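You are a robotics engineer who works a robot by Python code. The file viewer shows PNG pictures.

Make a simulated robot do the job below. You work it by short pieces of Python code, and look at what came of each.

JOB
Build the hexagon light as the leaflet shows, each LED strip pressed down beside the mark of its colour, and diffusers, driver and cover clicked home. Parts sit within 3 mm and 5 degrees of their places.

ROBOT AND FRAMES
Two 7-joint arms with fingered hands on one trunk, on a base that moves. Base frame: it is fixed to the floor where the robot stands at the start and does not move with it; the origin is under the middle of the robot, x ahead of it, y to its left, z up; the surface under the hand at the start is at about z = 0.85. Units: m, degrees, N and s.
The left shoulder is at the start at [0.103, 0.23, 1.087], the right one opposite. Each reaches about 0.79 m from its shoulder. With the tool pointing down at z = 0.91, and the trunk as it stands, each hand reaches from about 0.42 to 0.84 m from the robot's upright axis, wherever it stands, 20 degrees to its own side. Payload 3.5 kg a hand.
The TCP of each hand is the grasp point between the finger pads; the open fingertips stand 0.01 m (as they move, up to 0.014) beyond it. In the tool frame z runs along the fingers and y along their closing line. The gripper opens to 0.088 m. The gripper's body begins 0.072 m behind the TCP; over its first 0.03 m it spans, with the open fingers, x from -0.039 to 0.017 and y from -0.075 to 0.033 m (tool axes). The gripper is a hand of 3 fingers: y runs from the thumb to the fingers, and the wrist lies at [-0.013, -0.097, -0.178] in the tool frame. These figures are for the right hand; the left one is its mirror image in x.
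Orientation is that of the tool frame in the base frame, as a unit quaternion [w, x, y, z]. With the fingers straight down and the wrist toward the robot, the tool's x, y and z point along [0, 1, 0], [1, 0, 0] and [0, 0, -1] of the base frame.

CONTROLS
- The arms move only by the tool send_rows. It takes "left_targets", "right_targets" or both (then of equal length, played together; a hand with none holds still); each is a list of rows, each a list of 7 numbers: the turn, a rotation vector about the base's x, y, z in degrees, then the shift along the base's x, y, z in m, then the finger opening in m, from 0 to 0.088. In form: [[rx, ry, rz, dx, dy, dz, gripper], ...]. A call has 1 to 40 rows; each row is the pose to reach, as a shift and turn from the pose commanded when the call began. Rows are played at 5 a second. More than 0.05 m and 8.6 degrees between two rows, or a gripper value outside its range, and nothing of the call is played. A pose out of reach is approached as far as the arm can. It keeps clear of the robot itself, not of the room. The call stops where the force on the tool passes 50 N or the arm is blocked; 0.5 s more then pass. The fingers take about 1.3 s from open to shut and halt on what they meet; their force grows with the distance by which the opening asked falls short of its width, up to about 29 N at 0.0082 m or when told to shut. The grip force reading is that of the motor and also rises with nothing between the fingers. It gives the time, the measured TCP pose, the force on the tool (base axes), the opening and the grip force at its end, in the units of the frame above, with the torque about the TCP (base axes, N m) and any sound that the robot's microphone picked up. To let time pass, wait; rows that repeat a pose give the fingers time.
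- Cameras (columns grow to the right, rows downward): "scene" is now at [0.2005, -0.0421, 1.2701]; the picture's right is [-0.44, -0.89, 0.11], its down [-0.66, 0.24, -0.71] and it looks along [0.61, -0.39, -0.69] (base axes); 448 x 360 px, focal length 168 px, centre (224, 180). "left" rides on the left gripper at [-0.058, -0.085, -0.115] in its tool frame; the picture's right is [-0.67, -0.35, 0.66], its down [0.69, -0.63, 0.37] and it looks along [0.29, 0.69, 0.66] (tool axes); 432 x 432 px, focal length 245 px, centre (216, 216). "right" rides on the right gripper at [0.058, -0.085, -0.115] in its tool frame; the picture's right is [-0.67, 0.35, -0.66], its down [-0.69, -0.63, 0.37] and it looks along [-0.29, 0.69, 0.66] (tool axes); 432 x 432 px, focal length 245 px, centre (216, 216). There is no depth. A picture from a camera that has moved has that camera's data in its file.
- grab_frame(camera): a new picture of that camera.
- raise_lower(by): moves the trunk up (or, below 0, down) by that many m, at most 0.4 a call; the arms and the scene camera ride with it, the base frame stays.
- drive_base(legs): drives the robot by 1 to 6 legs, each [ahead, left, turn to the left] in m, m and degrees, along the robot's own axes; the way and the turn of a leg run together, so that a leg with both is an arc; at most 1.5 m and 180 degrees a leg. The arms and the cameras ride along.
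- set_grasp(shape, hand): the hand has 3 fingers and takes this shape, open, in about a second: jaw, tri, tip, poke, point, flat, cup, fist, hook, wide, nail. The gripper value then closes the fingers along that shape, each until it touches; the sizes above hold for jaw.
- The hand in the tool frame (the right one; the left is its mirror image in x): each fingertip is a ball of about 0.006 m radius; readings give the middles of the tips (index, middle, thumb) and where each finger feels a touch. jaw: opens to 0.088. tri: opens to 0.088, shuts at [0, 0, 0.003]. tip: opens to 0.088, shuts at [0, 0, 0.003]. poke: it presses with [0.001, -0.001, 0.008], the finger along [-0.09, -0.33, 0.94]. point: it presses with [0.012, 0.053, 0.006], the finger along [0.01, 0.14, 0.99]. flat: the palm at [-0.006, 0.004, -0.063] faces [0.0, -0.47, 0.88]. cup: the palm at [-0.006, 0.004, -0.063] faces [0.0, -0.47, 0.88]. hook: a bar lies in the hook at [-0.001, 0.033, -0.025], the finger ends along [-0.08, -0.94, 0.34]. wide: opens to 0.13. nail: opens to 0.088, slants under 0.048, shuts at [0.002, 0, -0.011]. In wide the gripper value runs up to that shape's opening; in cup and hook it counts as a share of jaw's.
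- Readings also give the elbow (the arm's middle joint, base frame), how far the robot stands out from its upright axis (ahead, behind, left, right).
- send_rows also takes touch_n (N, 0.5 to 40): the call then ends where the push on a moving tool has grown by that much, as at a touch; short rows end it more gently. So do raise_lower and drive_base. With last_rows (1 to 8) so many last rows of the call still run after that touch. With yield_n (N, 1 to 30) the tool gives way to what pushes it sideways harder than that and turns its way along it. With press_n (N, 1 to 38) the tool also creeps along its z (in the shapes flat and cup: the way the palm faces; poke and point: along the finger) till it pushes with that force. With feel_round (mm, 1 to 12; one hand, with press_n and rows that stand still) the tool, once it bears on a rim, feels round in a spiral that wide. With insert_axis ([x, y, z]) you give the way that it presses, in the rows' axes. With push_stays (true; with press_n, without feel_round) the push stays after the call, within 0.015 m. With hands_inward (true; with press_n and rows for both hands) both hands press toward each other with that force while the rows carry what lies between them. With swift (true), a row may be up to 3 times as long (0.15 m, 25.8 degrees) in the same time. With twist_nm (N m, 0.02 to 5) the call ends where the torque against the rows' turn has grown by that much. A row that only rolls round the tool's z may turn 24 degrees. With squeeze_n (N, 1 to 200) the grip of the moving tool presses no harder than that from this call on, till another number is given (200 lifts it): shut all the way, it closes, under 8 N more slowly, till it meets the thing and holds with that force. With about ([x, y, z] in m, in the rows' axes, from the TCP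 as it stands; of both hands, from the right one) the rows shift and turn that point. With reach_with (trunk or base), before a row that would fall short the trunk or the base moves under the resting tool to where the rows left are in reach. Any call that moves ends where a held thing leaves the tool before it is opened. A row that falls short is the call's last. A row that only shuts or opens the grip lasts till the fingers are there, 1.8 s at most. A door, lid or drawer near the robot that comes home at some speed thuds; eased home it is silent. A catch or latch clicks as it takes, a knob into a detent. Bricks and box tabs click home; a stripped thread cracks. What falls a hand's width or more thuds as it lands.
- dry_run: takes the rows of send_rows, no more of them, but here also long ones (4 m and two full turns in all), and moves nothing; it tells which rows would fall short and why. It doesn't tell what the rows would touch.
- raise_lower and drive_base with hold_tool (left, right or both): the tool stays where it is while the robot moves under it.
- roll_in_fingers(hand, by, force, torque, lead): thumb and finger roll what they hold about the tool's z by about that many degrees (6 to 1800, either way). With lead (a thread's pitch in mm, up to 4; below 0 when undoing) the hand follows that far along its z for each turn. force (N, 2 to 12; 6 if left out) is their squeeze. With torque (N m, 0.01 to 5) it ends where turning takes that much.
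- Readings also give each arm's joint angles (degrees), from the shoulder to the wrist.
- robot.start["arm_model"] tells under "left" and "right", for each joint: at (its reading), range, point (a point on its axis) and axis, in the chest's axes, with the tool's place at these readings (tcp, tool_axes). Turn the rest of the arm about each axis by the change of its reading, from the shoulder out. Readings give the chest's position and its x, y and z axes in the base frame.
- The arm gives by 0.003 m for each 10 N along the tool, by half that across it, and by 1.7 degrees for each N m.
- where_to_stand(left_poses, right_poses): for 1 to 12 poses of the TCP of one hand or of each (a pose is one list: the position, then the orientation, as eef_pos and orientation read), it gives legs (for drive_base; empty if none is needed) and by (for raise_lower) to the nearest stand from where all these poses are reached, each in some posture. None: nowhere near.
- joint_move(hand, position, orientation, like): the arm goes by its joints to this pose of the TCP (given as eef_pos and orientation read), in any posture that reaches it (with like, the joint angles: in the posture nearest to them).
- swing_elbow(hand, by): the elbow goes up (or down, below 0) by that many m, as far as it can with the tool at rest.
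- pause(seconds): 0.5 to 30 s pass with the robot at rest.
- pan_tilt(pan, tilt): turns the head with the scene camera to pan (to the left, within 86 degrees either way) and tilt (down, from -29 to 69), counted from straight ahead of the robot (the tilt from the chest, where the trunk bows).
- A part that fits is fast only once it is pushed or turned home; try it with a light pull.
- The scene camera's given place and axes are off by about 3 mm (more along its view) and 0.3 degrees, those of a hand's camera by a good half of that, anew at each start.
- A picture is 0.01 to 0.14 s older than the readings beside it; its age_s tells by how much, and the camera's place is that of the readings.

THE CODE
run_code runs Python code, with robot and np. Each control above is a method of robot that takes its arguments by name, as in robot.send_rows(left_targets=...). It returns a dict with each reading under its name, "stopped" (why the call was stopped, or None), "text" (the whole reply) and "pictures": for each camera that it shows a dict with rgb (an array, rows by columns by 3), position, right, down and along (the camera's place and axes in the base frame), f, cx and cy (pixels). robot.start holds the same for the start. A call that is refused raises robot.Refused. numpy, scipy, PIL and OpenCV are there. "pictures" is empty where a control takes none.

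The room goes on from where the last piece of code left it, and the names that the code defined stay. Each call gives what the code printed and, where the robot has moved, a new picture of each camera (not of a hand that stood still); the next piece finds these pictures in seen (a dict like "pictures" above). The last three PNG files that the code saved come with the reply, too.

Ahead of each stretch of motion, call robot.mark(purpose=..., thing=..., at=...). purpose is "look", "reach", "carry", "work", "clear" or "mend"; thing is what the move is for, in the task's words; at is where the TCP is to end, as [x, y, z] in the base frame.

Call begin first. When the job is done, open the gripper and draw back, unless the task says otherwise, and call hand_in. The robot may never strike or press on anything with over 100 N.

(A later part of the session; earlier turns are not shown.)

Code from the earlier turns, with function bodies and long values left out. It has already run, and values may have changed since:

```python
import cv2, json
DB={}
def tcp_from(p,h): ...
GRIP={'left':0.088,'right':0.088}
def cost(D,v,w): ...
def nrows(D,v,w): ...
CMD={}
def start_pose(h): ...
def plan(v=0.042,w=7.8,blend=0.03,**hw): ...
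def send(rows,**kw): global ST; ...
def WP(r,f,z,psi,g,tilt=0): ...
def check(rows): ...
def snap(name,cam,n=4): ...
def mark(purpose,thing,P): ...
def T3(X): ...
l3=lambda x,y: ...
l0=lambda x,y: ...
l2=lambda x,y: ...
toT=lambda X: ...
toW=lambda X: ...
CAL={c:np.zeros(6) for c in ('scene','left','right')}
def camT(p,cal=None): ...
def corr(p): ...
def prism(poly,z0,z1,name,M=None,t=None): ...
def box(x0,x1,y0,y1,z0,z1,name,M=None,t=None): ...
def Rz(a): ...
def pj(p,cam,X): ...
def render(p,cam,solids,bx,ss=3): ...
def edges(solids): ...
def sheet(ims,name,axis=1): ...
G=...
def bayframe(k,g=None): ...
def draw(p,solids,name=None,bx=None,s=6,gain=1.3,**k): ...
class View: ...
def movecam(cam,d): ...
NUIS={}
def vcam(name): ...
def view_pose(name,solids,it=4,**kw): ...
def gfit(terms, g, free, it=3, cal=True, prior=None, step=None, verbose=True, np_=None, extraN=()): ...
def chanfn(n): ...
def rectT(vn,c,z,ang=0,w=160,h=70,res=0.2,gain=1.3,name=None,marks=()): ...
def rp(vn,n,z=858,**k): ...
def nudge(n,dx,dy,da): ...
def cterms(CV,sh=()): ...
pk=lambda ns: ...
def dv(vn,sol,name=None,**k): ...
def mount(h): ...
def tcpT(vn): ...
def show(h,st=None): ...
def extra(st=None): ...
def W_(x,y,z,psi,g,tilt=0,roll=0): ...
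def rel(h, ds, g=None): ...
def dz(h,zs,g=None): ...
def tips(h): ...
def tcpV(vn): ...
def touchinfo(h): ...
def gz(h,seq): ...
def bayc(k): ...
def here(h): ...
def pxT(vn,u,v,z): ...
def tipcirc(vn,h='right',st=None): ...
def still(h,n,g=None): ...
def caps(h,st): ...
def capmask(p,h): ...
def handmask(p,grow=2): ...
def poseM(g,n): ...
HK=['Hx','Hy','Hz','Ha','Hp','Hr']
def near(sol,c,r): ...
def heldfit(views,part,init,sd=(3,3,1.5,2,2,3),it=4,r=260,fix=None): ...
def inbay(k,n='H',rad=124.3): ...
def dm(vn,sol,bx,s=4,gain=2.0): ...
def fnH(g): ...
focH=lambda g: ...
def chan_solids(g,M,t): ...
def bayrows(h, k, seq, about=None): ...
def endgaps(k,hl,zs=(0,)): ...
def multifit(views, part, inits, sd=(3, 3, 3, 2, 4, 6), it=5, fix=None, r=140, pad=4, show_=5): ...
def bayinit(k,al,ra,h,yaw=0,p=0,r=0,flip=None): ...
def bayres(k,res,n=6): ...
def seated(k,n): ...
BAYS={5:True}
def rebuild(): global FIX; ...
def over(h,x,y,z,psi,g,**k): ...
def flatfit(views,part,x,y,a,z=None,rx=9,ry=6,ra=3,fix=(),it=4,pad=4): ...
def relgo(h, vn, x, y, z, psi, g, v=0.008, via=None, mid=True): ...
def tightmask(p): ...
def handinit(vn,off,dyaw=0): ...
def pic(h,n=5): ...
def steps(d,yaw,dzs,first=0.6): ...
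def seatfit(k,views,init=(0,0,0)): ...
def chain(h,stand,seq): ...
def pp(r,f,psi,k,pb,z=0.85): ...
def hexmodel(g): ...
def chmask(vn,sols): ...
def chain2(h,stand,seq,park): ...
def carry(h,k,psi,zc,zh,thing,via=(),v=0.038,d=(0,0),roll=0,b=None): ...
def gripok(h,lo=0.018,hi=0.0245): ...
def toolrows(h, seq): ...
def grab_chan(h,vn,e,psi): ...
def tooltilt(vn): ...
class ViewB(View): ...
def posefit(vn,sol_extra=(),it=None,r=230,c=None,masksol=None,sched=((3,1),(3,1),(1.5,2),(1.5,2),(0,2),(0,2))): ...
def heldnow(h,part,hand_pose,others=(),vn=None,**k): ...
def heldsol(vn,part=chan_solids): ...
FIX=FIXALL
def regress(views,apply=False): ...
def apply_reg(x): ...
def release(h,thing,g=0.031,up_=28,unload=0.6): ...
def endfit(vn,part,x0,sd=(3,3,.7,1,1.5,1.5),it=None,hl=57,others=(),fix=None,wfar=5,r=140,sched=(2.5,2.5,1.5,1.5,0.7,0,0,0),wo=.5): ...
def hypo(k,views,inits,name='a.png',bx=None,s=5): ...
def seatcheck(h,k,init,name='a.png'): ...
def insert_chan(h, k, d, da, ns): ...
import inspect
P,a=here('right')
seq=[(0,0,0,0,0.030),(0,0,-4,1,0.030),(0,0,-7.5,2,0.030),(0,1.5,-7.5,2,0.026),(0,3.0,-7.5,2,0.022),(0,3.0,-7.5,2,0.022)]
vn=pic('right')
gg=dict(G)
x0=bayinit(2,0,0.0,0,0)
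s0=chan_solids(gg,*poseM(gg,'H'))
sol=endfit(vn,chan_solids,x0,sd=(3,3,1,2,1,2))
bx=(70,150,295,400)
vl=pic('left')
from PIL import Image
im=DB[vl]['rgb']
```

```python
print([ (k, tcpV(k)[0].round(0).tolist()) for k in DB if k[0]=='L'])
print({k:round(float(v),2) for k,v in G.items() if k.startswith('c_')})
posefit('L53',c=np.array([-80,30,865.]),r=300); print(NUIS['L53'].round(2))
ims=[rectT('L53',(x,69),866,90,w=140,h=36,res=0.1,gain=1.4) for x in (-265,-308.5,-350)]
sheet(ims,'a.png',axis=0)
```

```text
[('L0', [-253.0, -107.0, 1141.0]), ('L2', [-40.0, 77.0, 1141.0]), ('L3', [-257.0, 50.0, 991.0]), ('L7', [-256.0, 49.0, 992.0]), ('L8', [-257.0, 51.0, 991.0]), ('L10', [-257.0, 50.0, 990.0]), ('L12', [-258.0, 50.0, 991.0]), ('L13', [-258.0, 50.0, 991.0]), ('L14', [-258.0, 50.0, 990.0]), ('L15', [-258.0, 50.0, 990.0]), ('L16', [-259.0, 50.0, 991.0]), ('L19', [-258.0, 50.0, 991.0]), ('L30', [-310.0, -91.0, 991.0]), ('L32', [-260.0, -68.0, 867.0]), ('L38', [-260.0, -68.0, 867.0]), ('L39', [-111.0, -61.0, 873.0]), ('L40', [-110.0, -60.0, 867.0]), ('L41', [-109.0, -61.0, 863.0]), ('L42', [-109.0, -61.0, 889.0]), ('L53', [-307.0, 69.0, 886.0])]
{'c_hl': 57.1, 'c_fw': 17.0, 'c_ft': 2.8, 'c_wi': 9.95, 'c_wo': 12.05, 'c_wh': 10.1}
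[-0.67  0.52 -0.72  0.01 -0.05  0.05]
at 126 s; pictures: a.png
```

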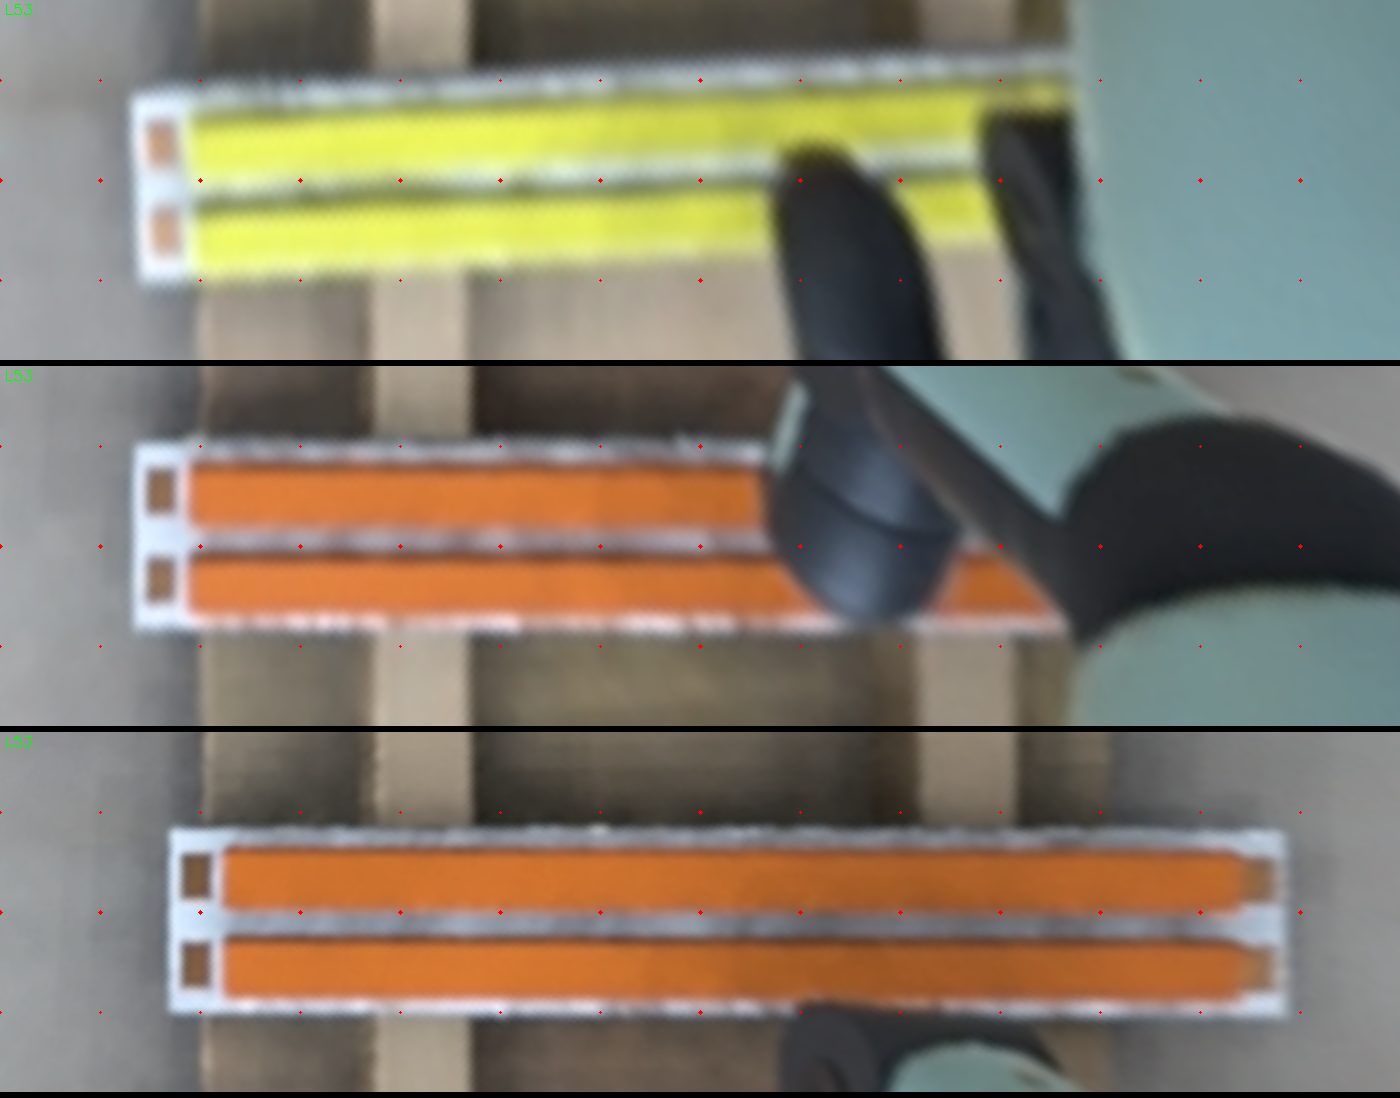

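```python
G.update(s_hl=55.8,s_hw=9.1,s_t=1.6,s_bl=50.6,s_bh=1.0,s_bi=1.6,s_bo=7.2,s_z=864.4,
         k_f1=41.3,k_f2=95.8,k_w=4.6,k_b0=19.5,k_b1=110,k_zb=853,k_r0=-545,k_r1=-232,k_a=0)
for i,(x,y,a) in enumerate([(-265.2,68.3,92.6),(-307.5,68.2,90),(-349,71.7,90),(-417,69,91),(-466,69,91),(-503,69,91)]): G['s%dx'%i],G['s%dy'%i],G['s%da'%i]=x,y,a
SCOL='YOOYOY'
def strip_solids(g,M,t,c='O'):
    L=g['s_hl']; S_=[box(-L,L,-g['s_hw'],g['s_hw'],0,g['s_t'],'pcb',M,t)]
    for s in (1,-1):
        y0,y1=sorted((s*g['s_bi'],s*g['s_bo']))
        S_.append(box(-g['s_bl'],g['s_bl'],y0,y1,g['s_t'],g['s_t']+g['s_bh'],'bar'+c,M,t))
        for e in (1,-1):
            x0,x1=sorted((e*(L-1.3),e*(L-4.2))); S_.append(box(x0,x1,s*4.4-2.2,s*4.4+2.2,g['s_t'],g['s_t']+.1,'pad',M,t))
    return S_
def rack(g):
    M=Rz(g['k_a']); t=np.array([-350,0,0.])
    B=lambda y0,y1,z0,z1,n,e=0: box(g['k_r0']+350+e,g['k_r1']+350-e,y0,y1,z0,z1,n,M,t)
    return [B(g['k_b0'],g['k_b1'],g['zt'],g['k_zb'],'board')]+[B(f-g['k_w'],f+g['k_w'],g['k_zb'],g['s_z'],'rail') for f in (g['k_f1'],g['k_f2'])]
def onrack(g,ids):
    S_=[]
    for i in ids: S_+=strip_solids(g,Rz(g['s%da'%i]),np.array([g['s%dx'%i],g['s%dy'%i],g['s_z']]),SCOL[i])
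    return S_
sol=rack(G)+onrack(G,range(6))
sheet([dv('L3',sol,s=6,gain=1.4),dv('L32',sol,s=6,gain=1.4)],'a.png',axis=1)
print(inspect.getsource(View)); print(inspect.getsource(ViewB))
```

```text
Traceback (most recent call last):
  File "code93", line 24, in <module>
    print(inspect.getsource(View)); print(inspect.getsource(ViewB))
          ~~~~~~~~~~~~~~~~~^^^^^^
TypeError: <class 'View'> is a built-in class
at 126 s; pictures: none, as the robot has not moved
```

View /workdir/runs/start0/a.png

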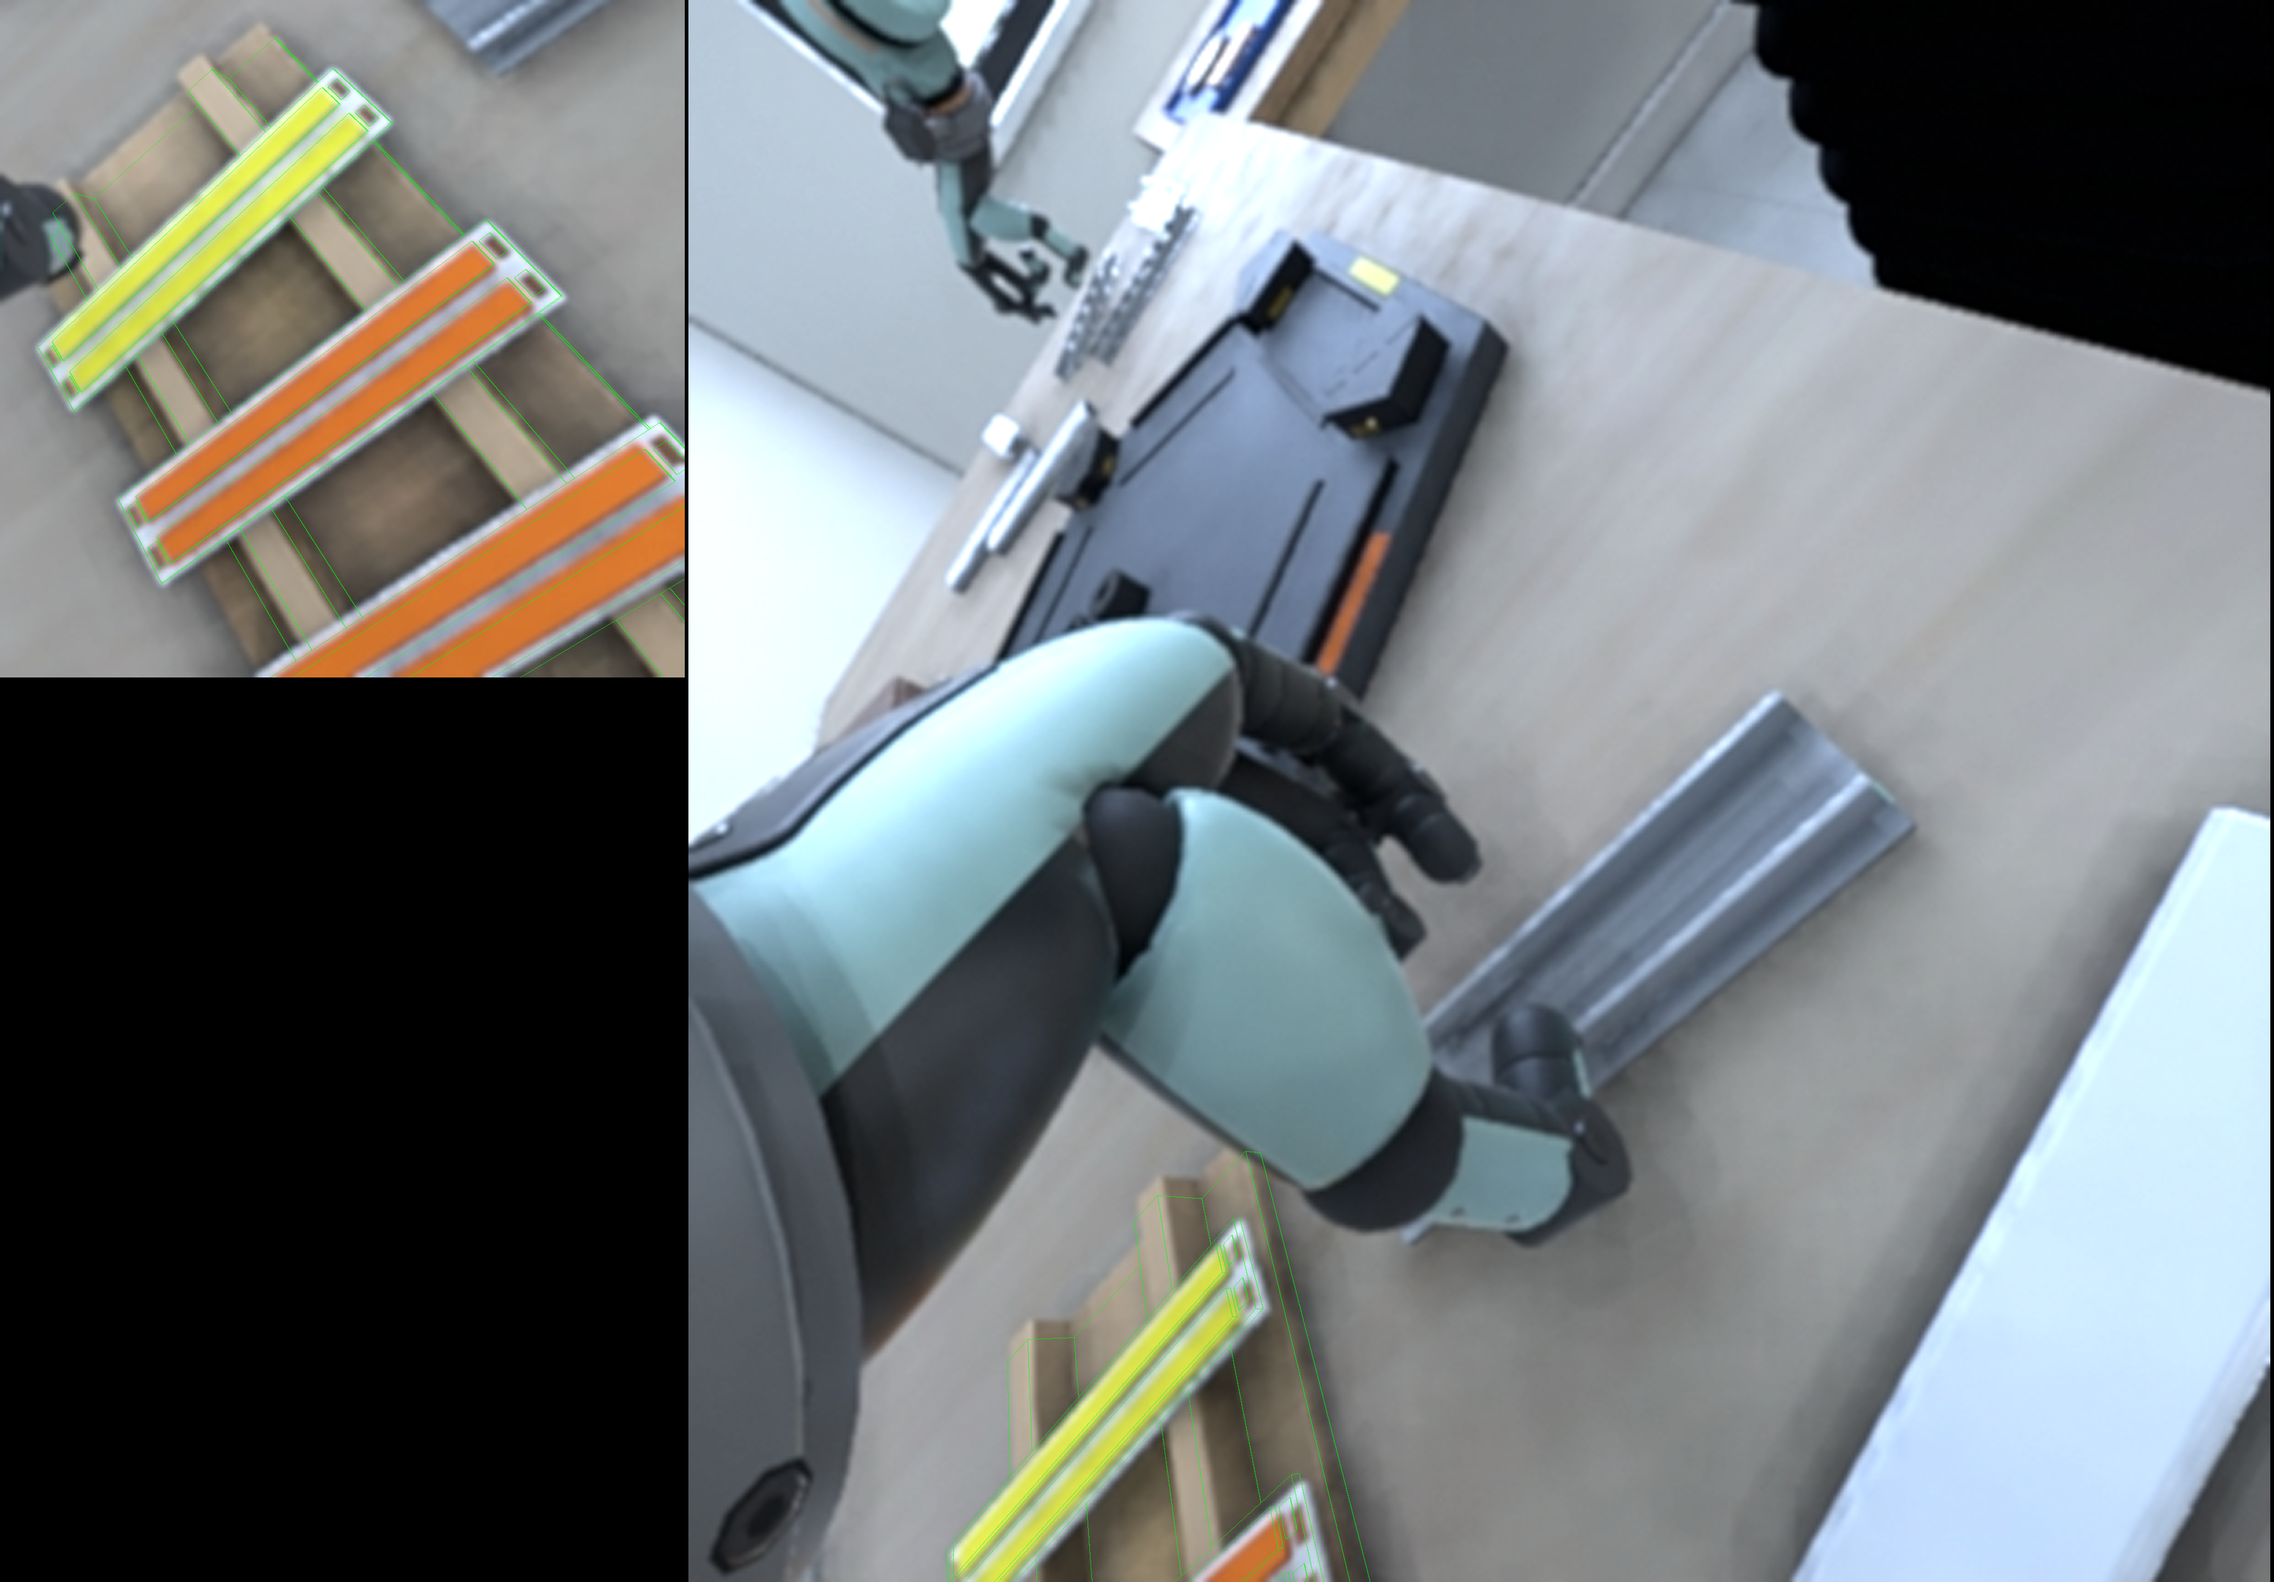

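```python
G['k_r1']=-227.5
sk=['s_hl','s_hw','s_t','s_bl','s_bh','s_bi','s_bo','s_z','k_f1','k_f2','k_w','k_r1','k_a']
pk=lambda ids:[ 's%d%s'%(i,c) for i in ids for c in 'xya']
def term(vn,ids): return (vn,lambda g,ids=ids:rack(g)+onrack(g,ids),sk+pk(ids),dict(focus=lambda g,ids=ids:onrack(g,ids),pad=4))
import time; t0=time.time()
terms=[term('L53',(0,1,2)),term('L3',(0,1,2)),term('L32',(0,1)),term('L12',(0,1,2))]
terms+=[('L53',lambda g:hexmodel(g)+FIX,[],dict(pad=4))]
free=sk+pk((0,1,2))
gfit(terms,G,free,it=5,cal=False,prior={'k_a':(0,.5)},step={'k_a':.15},verbose=2); print(time.time()-t0)
sol=rack(G)+onrack(G,range(6))
sheet([dv('L53',sol,s=7,gain=1.4,bx=(190,155,390,410))],'a.png')
```

```text
s_hl=56.50(0.04) s_hw=9.44(0.01) s_t=1.09(0.09) s_bl=51.00(0.06) s_bh=1.05(0.05) s_bi=1.44(0.02) s_bo=7.39(0.02) s_z=864.41(0.10) k_f1=41.70(0.11) k_f2=97.59(0.14) k_w=4.92(0.06) k_r1=-227.50(3.00) k_a=-0.20(0.08) s0x=-265.76(0.07) s0y=68.98(0.07) s0a=92.58(0.03) s1x=-308.80(0.06) s1y=68.91(0.07) s1a=89.78(0.02) s2x=-348.73(0.06) s2y=72.49(0.07) s2a=89.77(0.02)
rms ['L53 6.8', 'L3 6.0', 'L32 5.7', 'L12 5.6', 'L53 7.1'] last step 0.46
L12 [-0.48 -0.02 -1.25 -0.06 -0.07  0.13]
L3 [ 0.45  0.68 -0.69  0.01 -0.03  0.05]
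L32 [ 0.16 -0.7  -0.5  -0.   -0.01  0.12]
L53 [-1.09  0.36 -0.97 -0.03 -0.    0.13]
51.50836133956909
at 126 s; pictures: a.png
```

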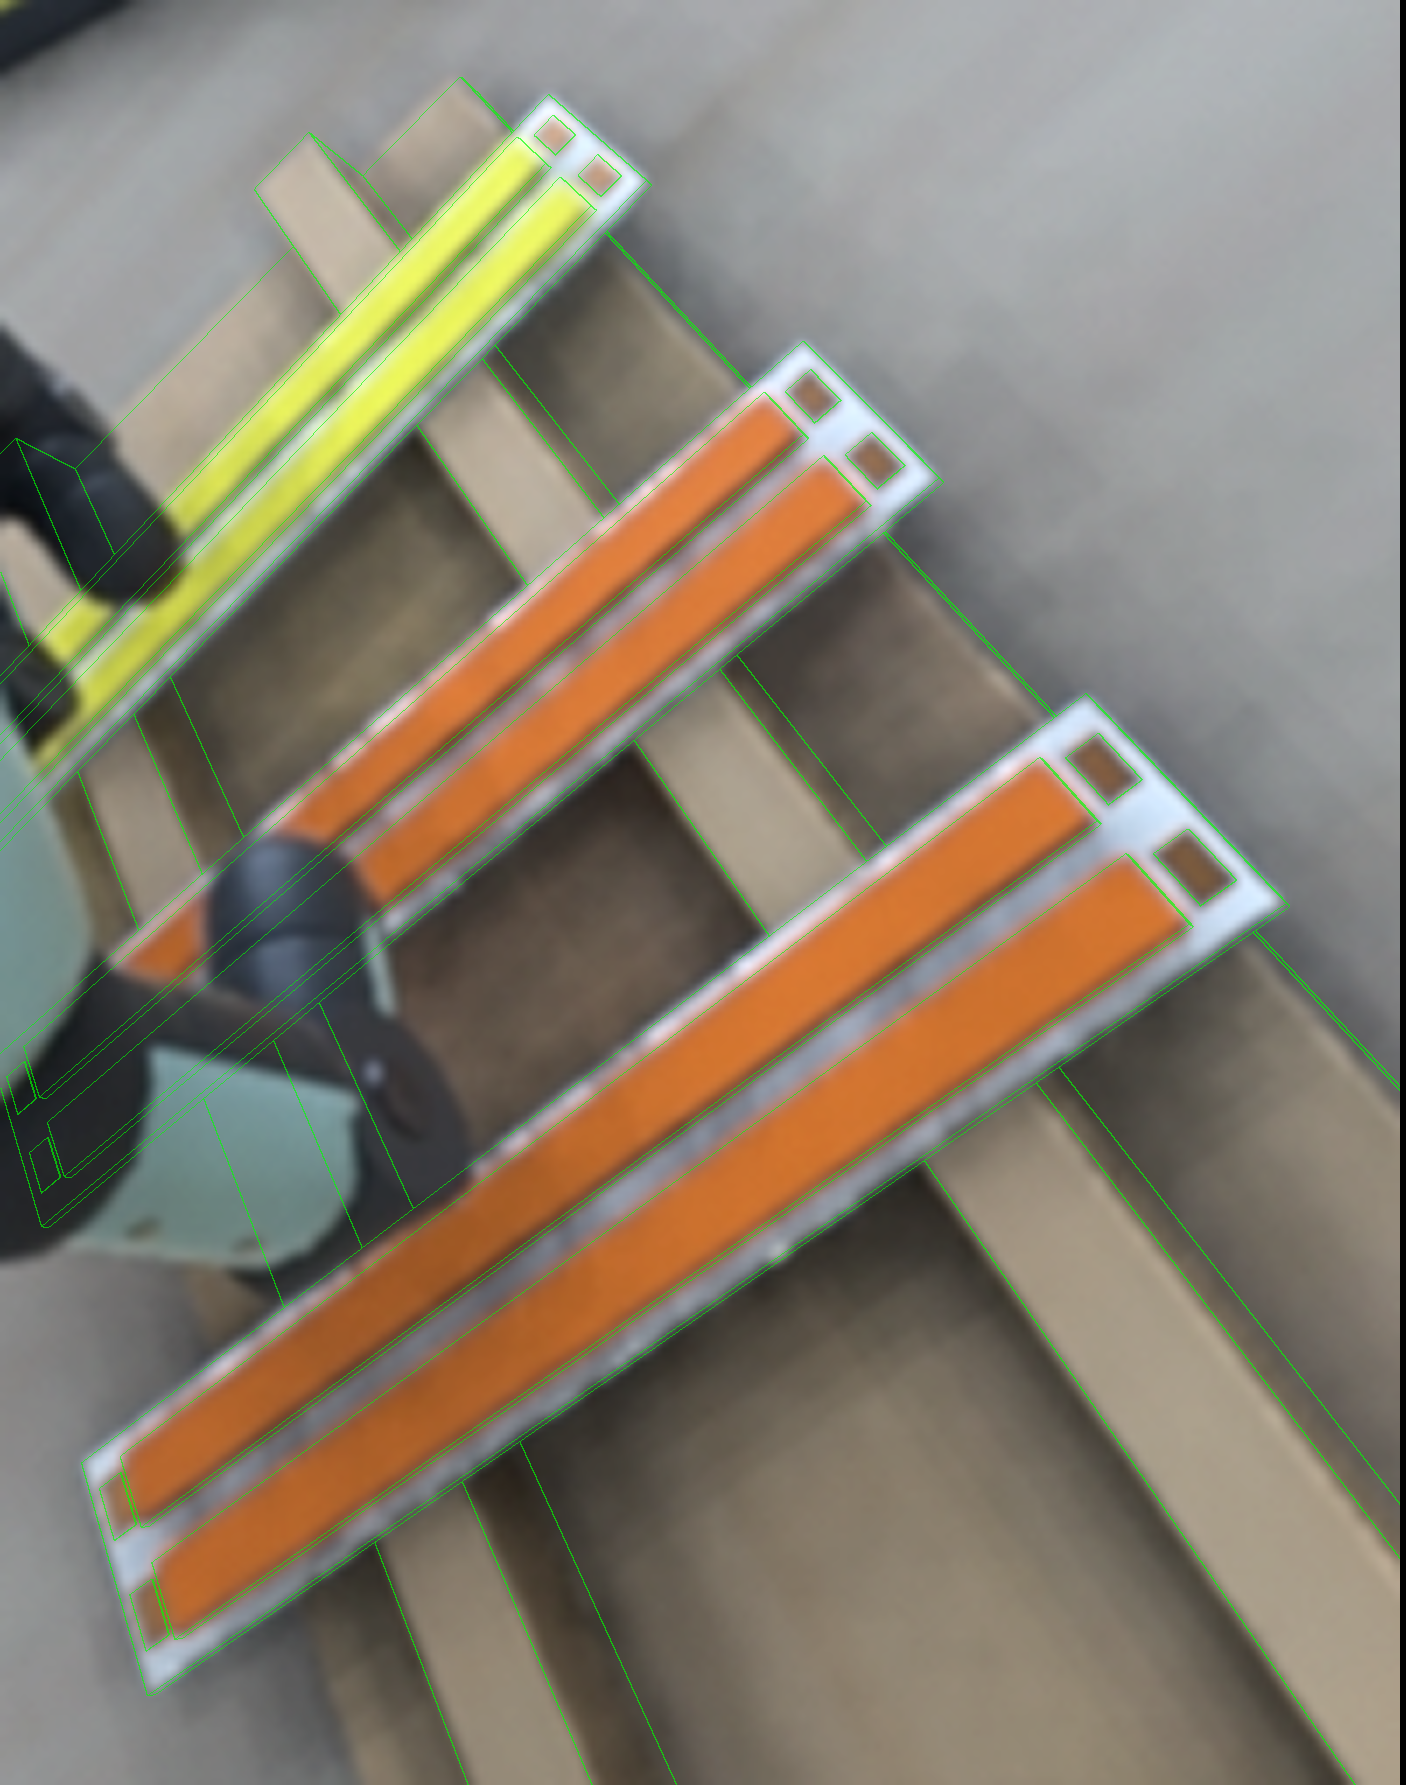

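```python
P,a=here('right')
r0=gz('right',[(0.3,0.029),(5,0.031),(14,0.031)])['right_targets']
CMD['right']=(toW(P+[0,0,14]),start_pose('right')[1]); GRIP['right']=0.031
try: rows=plan(v=0.04,blend=0.02,right=[W_(P[0]+5,P[1]+10,903,60,0.031),W_(175,110,908,60,0.031)])
finally: CMD.pop('right')
R_=np.array(rows['right_targets']); R_[:,5]+=0.014
rows={'right_targets':r0+R_.tolist()}; o=check(rows)
if 'every row' in o['text']:
    mark('clear','channel',toW([175,110,908])); send(rows)
    ST=robot.set_grasp(shape='poke',hand='right'); GRIP['right']=0.088; show('right'); print(ST['right_fingertips'],ST['right_width'])
    mark('reach','orange LED strip',toW([G['s1x'],G['s1y'],857.3]))
    rows=relgo('left','L53',G['s1x'],G['s1y'],857.3,G['s1a']-180,0.024,v=0.008,via=872)
    send(rows,touch_n=5); print(ST['left_fingertips'])
    vl=pic('left'); print(vl)
```

```text
10 rows; every row is in reach
right cam [174.7 109.  910.2] rd [174.7 109.1 910.2] psi 59.91 zax [0.02 0.18] w 0.0298 ff 0.0 F [-0.2  0.2  0.7] Tq [ 0.    0.02 -0.02] q [80, 63, -51, 77, 125, -78, -10] stop None t 129.0
right cam [176.6 109.6 909.6] rd [176.8 109.8 909.4] psi 59.90 zax [0.03 0.21] w 0.0 ff 0.1 F [0.5 0.1 0.2] Tq [-0.01  0.01 -0.01] q [80, 63, -51, 77, 124, -78, -10] stop None t 130.6
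[[0.0014, 0.0053, 0.0039], [-0.0081, -0.0025, -0.0375], [0.0092, 0.0013, -0.0325]] 0.0
left cam [-307.2   70.8  858.5] rd [-308.6   69.3  859. ] psi -90.35 zax [0.1  0.11] w 0.0233 ff 0.1 F [-0.4  0.   3.9] Tq [-0.01  0.14  0.  ] q [72, 59, -44, 69, 141, -100, -40] stop None t 132.5
    {'left_touch': [None, None, [-0.0005, -0.029, -0.0083]]}
[[-0.0015, 0.0178, -0.0096], [0.0069, -0.0022, -0.0391], [-0.0009, -0.0186, -0.0107]]
L54
at 133 s; pictures: scene, right, left
```

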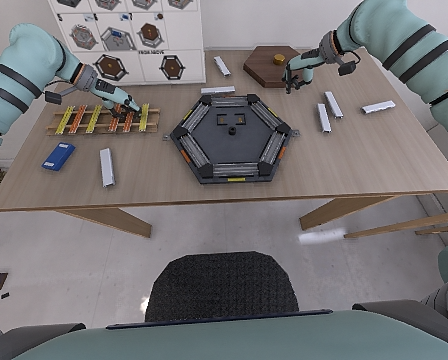

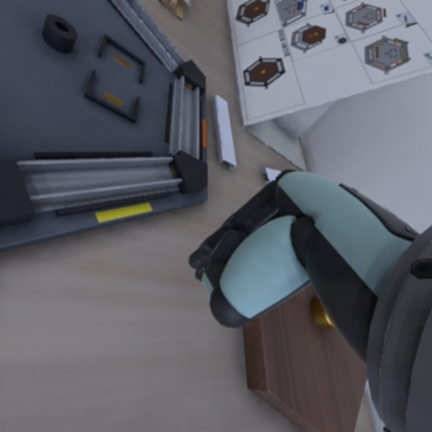

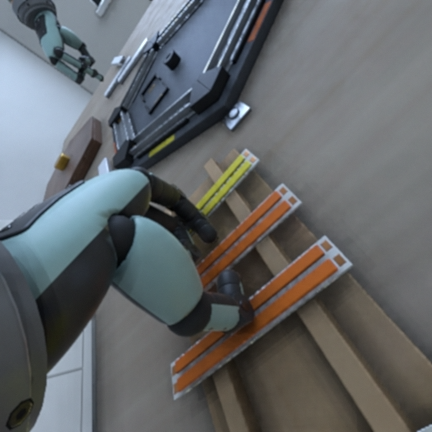

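```python
ONR=[0,1,2,3,4,5]
def rackfit(vn,ids,free=(),it=3):
    terms=[term(vn,ids),(vn,lambda g:hexmodel(g)+FIX,[],dict(pad=4))]
    gfit(terms,G,list(free) or ['k_a'],it=it,cal=False,prior={'k_a':(G['k_a'],.001)},step={'k_a':.15},np_=np.array([1.,1,1,.08,.08,.08]),verbose=2)
    print('tcp',tcpV(vn)[0].round(2))
rackfit('L54',(0,1,2),it=5)
sol=rack(G)+onrack(G,range(3))
bx=(160,140,370,410)
sheet([dv('L54',sol,s=4,gain=1.4,bx=bx,plain=True),dv('L54',sol,s=4,gain=1.4,bx=bx)],'a.png')
```

```text
k_a=-0.20(0.00)
rms ['L54 9.7', 'L54 7.6'] last step 0.00
L54 [-0.1  -0.52 -2.08 -0.11  0.08  0.14]
tcp [-308.53   69.95  860.  ]
at 133 s; pictures: a.png
```

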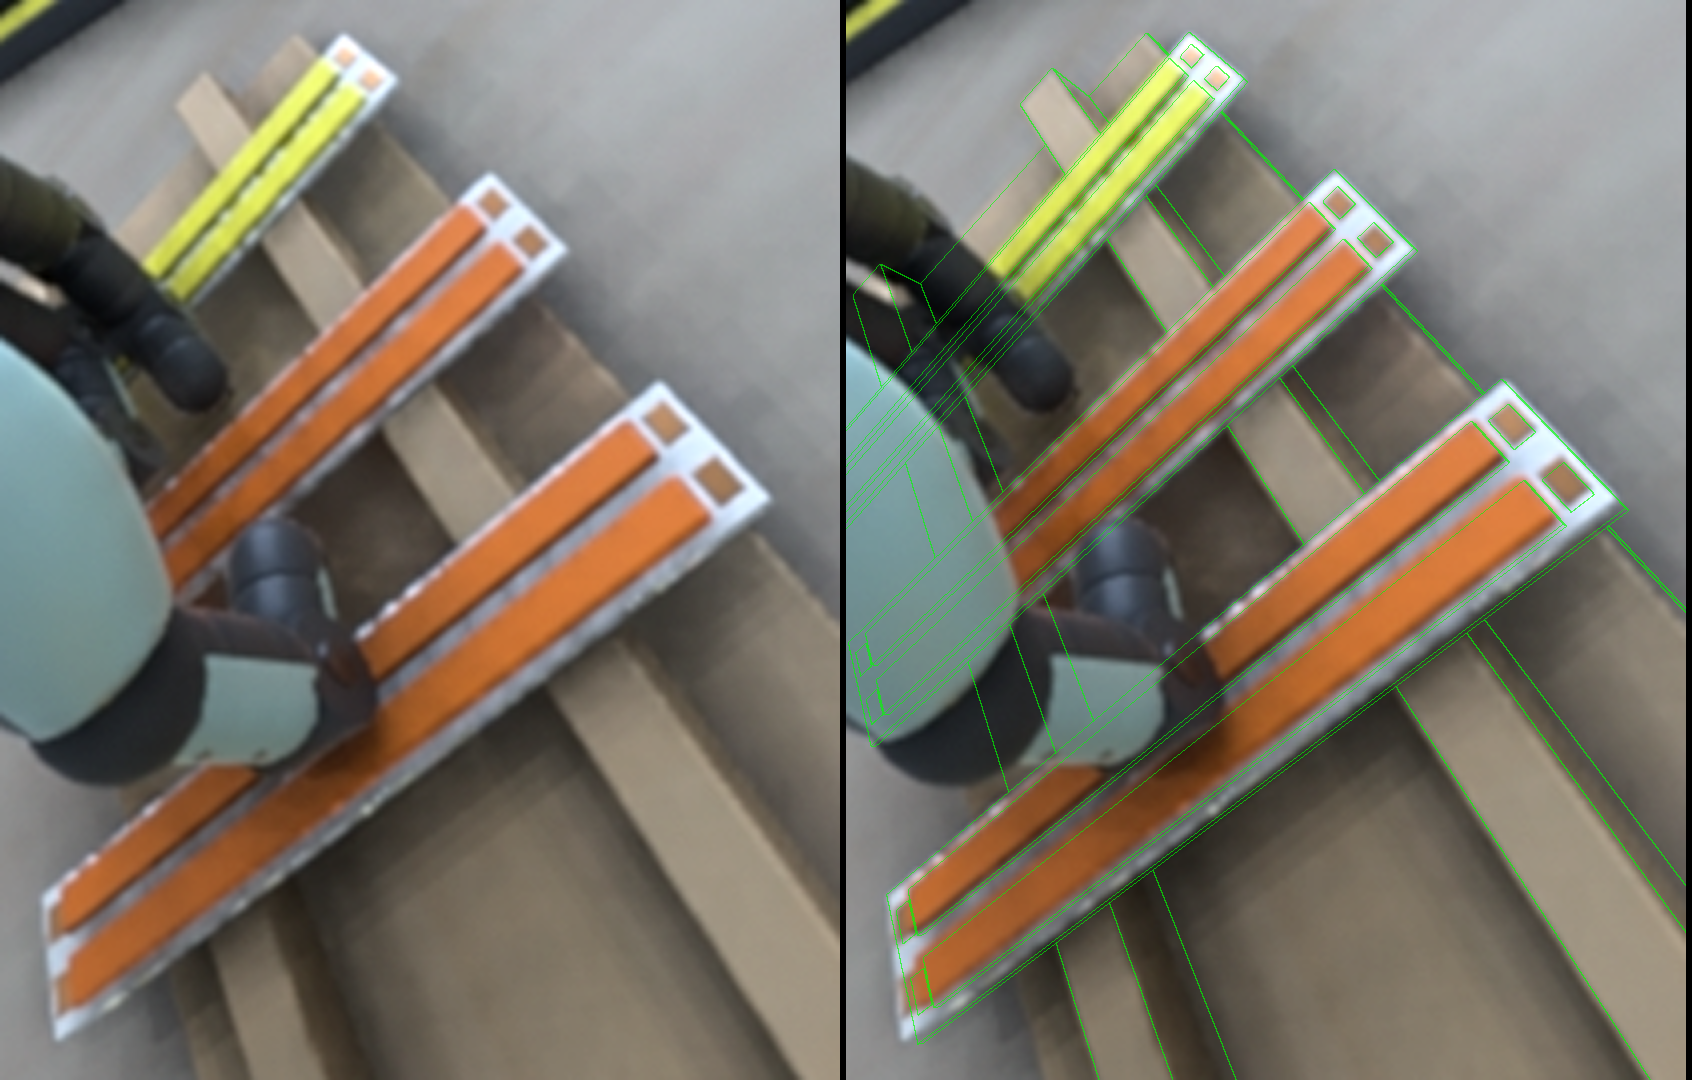

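```python
old={k:G[k] for k in pk((0,1,2))}
rackfit('L54',(0,1,2),free=pk((2,)),it=6)
print(old)
for i in range(3):
    st=robot.grab_frame(camera='left'); print(toT(tcp_from(st['pictures']['left'],'left')[0]).round(1), st.get('left_touch'), st.get('left_fingertips'))
sol=rack(G)+onrack(G,range(3))
bx=(160,140,370,410)
sheet([dv('L54',sol,s=6,gain=1.4,bx=bx)],'a.png')
```

```text
s2x=-348.07(0.05) s2y=72.33(0.07) s2a=89.86(0.04)
rms ['L54 8.6', 'L54 7.7'] last step 0.01
L54 [-0.09 -0.71 -1.69 -0.11  0.08  0.12]
tcp [-308.15   69.92  859.8 ]
{'s0x': np.float64(-265.7582543172797), 's0y': np.float64(68.98063824328706), 's0a': np.float64(92.58096591440527), 's1x': np.float64(-308.8006578541998), 's1y': np.float64(68.91153879878524), 's1a': np.float64(89.77559454232042), 's2x': np.float64(-348.72868941888197), 's2y': np.float64(72.48731596417183), 's2a': np.float64(89.76749435429544)}
[-307.2   70.7  858.5] None None
[-307.2   70.7  858.5] None None
[-307.2   70.7  858.5] None None
at 133 s; pictures: a.png
```

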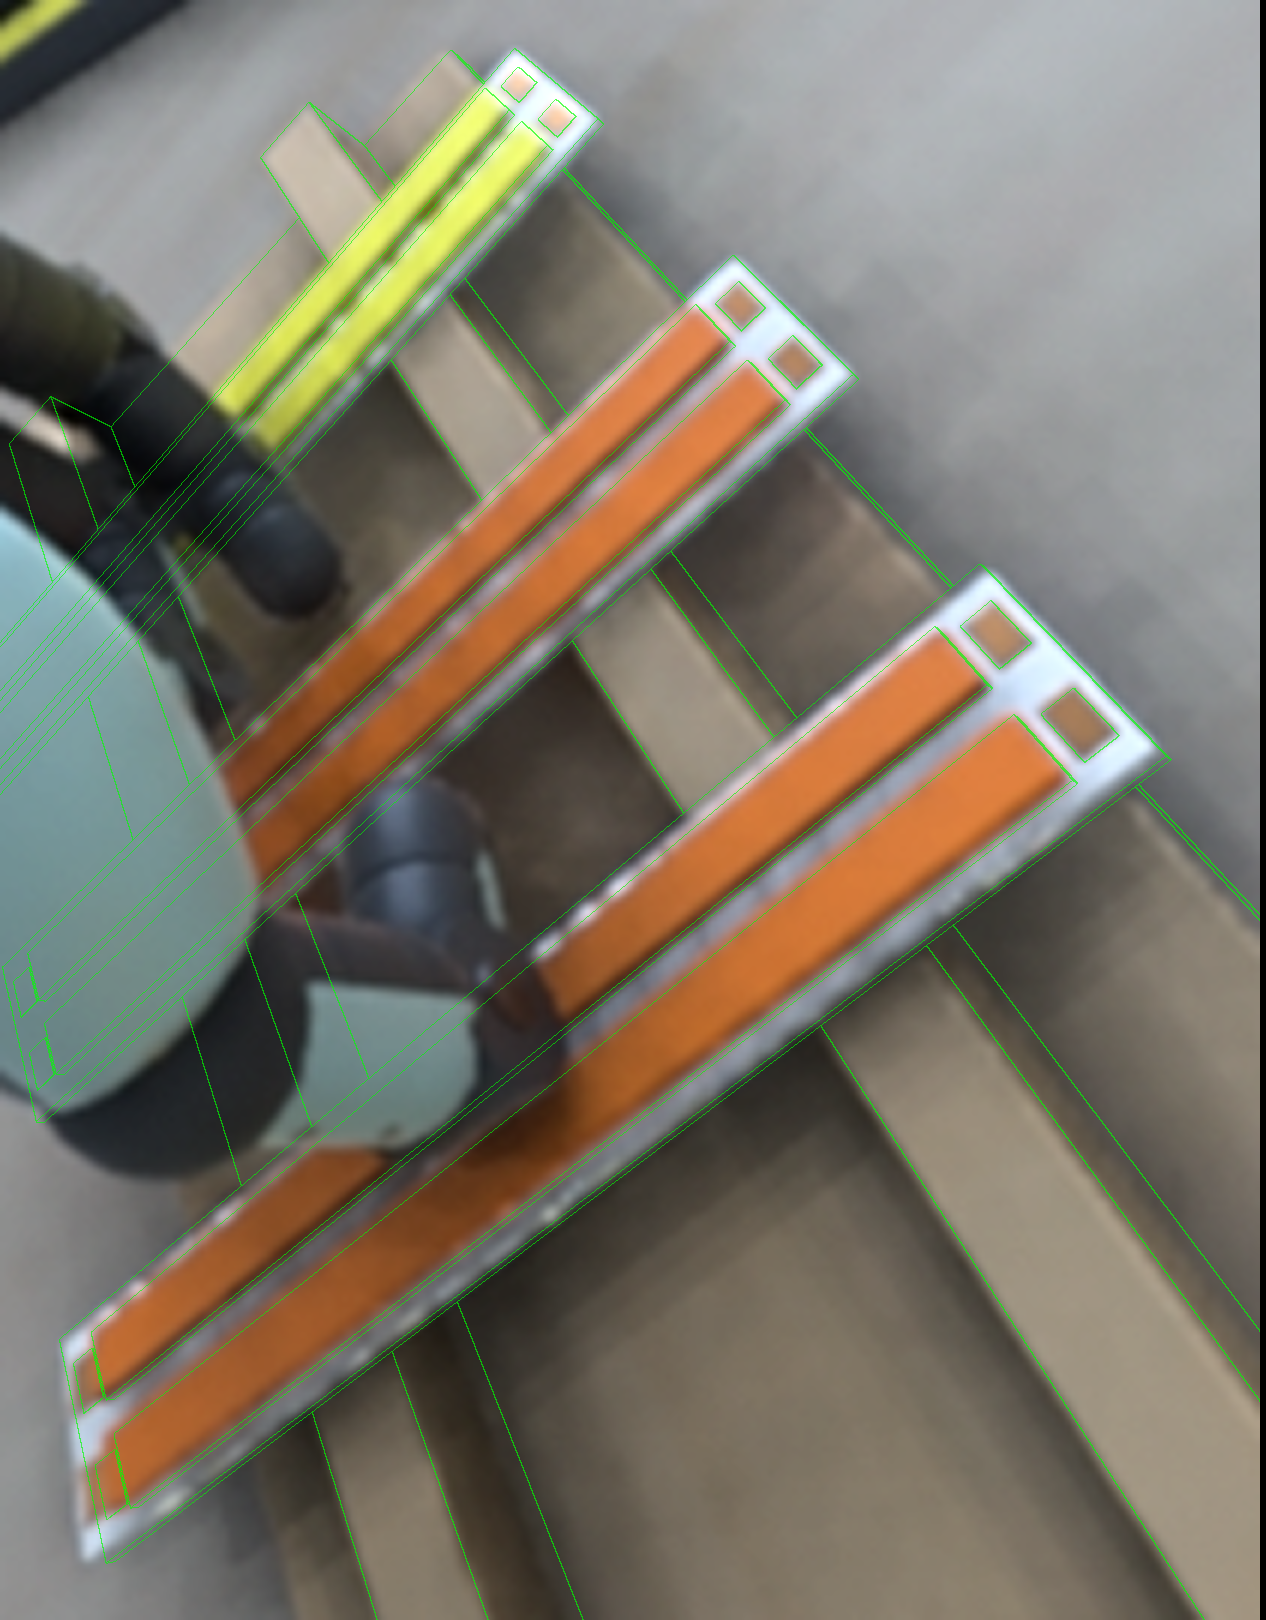

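```python
ims=[]
for vn in ('L53','L54'):
    p=DB[vn]; im=np.clip(p['rgb']*1.4,0,255).astype(np.uint8); m=handmask(p); im=im.copy(); im[m]=im[m]*0.5+np.array([100,0,0]); ims.append(cv2.resize(im,None,fx=2,fy=2))
sheet(ims,'a.png')
print(CAL)
```

```text
{'scene': array([-0.8648,  1.2884, -0.1335, -0.2381, -0.0888,  0.1815]), 'left': array([ 1.1608,  0.3612,  0.9935,  0.0993, -0.0176, -0.145 ]), 'right': array([ 1.0859, -0.4458, -1.1551, -0.026 ,  0.1092, -0.0482])}
at 133 s; pictures: a.png
```

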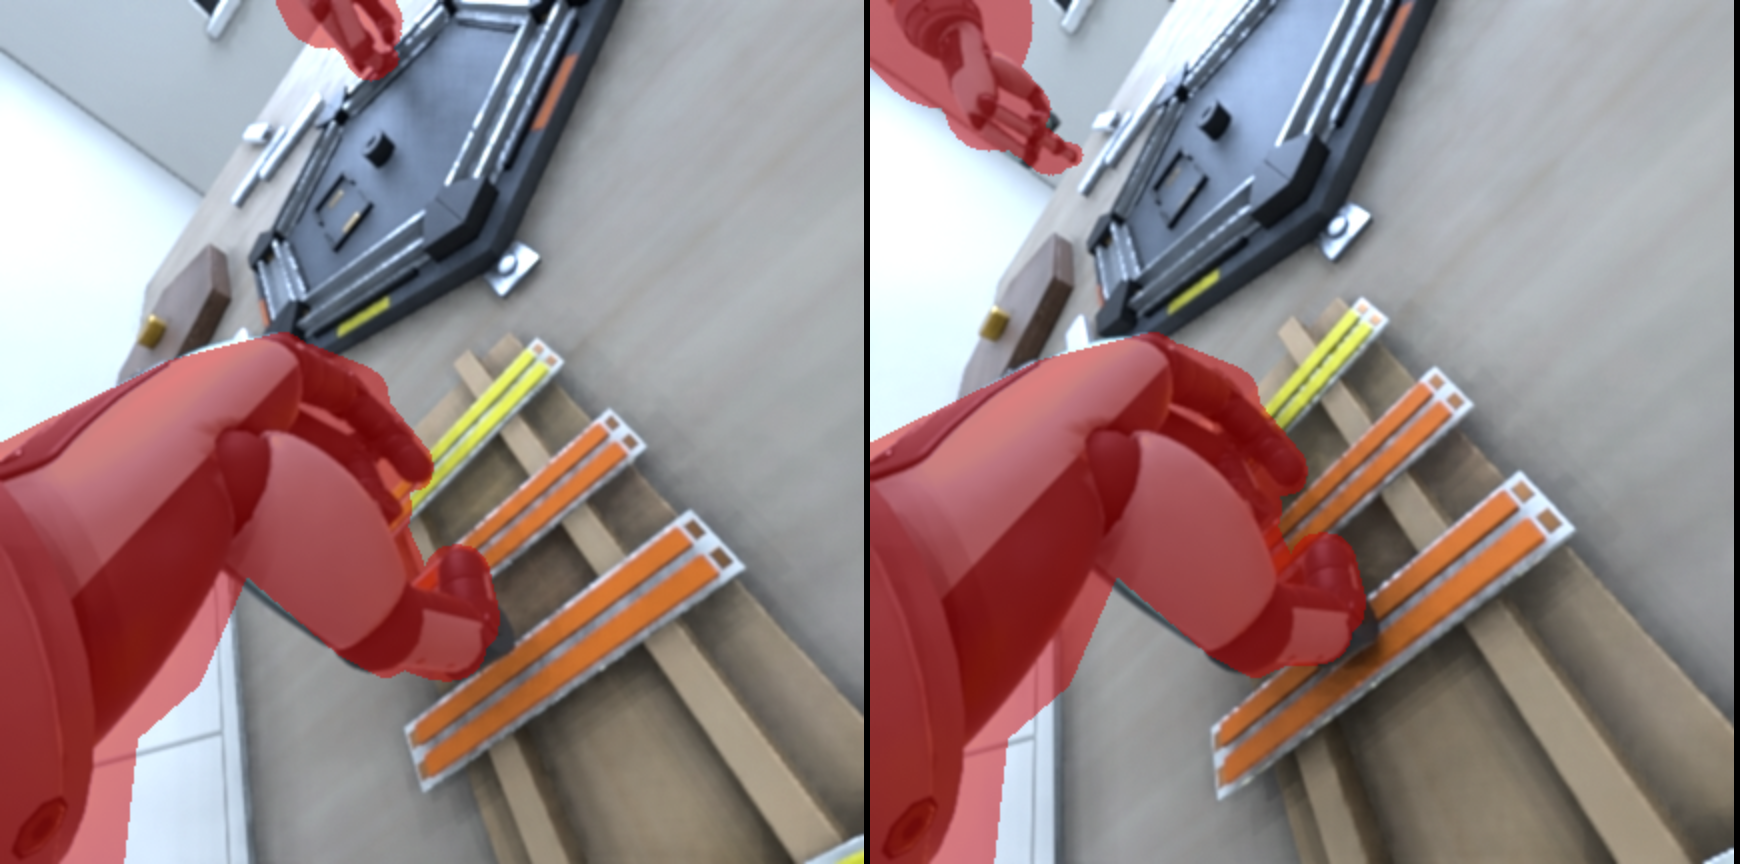

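```python
G.update({k:old[k] for k in old})
rackfit('L54',(0,1),it=4)
sO=lambda g,M,t: strip_solids(g,M,t,'O'); sY=lambda g,M,t: strip_solids(g,M,t,'Y')
G.update(Hx=G['s2x'],Hy=G['s2y'],Hz=G['s_z'],Ha=G['s2a'],Hp=0,Hr=0)
nu=NUIS['L54'].copy()
for i in range(2):
    gfit([('L54',lambda g:rack(g)+onrack(g,(0,1))+sO(g,*poseM(g,'H')),HK,dict(focus=lambda g:sO(g,*poseM(g,'H'))+onrack(g,(0,1)),pad=5)),('L54',lambda g:hexmodel(g)+FIX,[],dict(pad=4))],G,list(HK),it=5,cal=False,step={'Hr':1.5},prior={'Hr':(0,15)},verbose=2)
print(tcpV('L54')[0])
sol=rack(G)+onrack(G,range(2))+sO(G,*poseM(G,'H'))
sheet([dv('L54',sol,s=6,gain=1.4,bx=bx)],'a.png')
```

```text
k_a=-0.20(0.00)
rms ['L54 7.0', 'L54 7.7'] last step 0.00
L54 [-0.02 -0.75 -1.56 -0.1   0.07  0.12]
tcp [-308.04   69.9   859.7 ]
Hx=-348.35(0.08) Hy=72.27(0.07) Hz=865.00(0.12) Ha=90.04(0.06) Hp=-0.47(0.14) Hr=7.16(0.37)
rms ['L54 7.9', 'L54 7.7'] last step 1.32
L54 [ 0.06 -0.71 -1.37 -0.09  0.04  0.12]
Hx=-348.37(0.09) Hy=72.21(0.07) Hz=865.22(0.16) Ha=89.97(0.06) Hp=-0.37(0.14) Hr=8.92(0.32)
rms ['L54 7.5', 'L54 7.7'] last step 0.04
L54 [ 0.02 -0.74 -1.49 -0.1   0.05  0.12]
[-307.9964   69.9171  859.6539]
at 133 s; pictures: a.png
```

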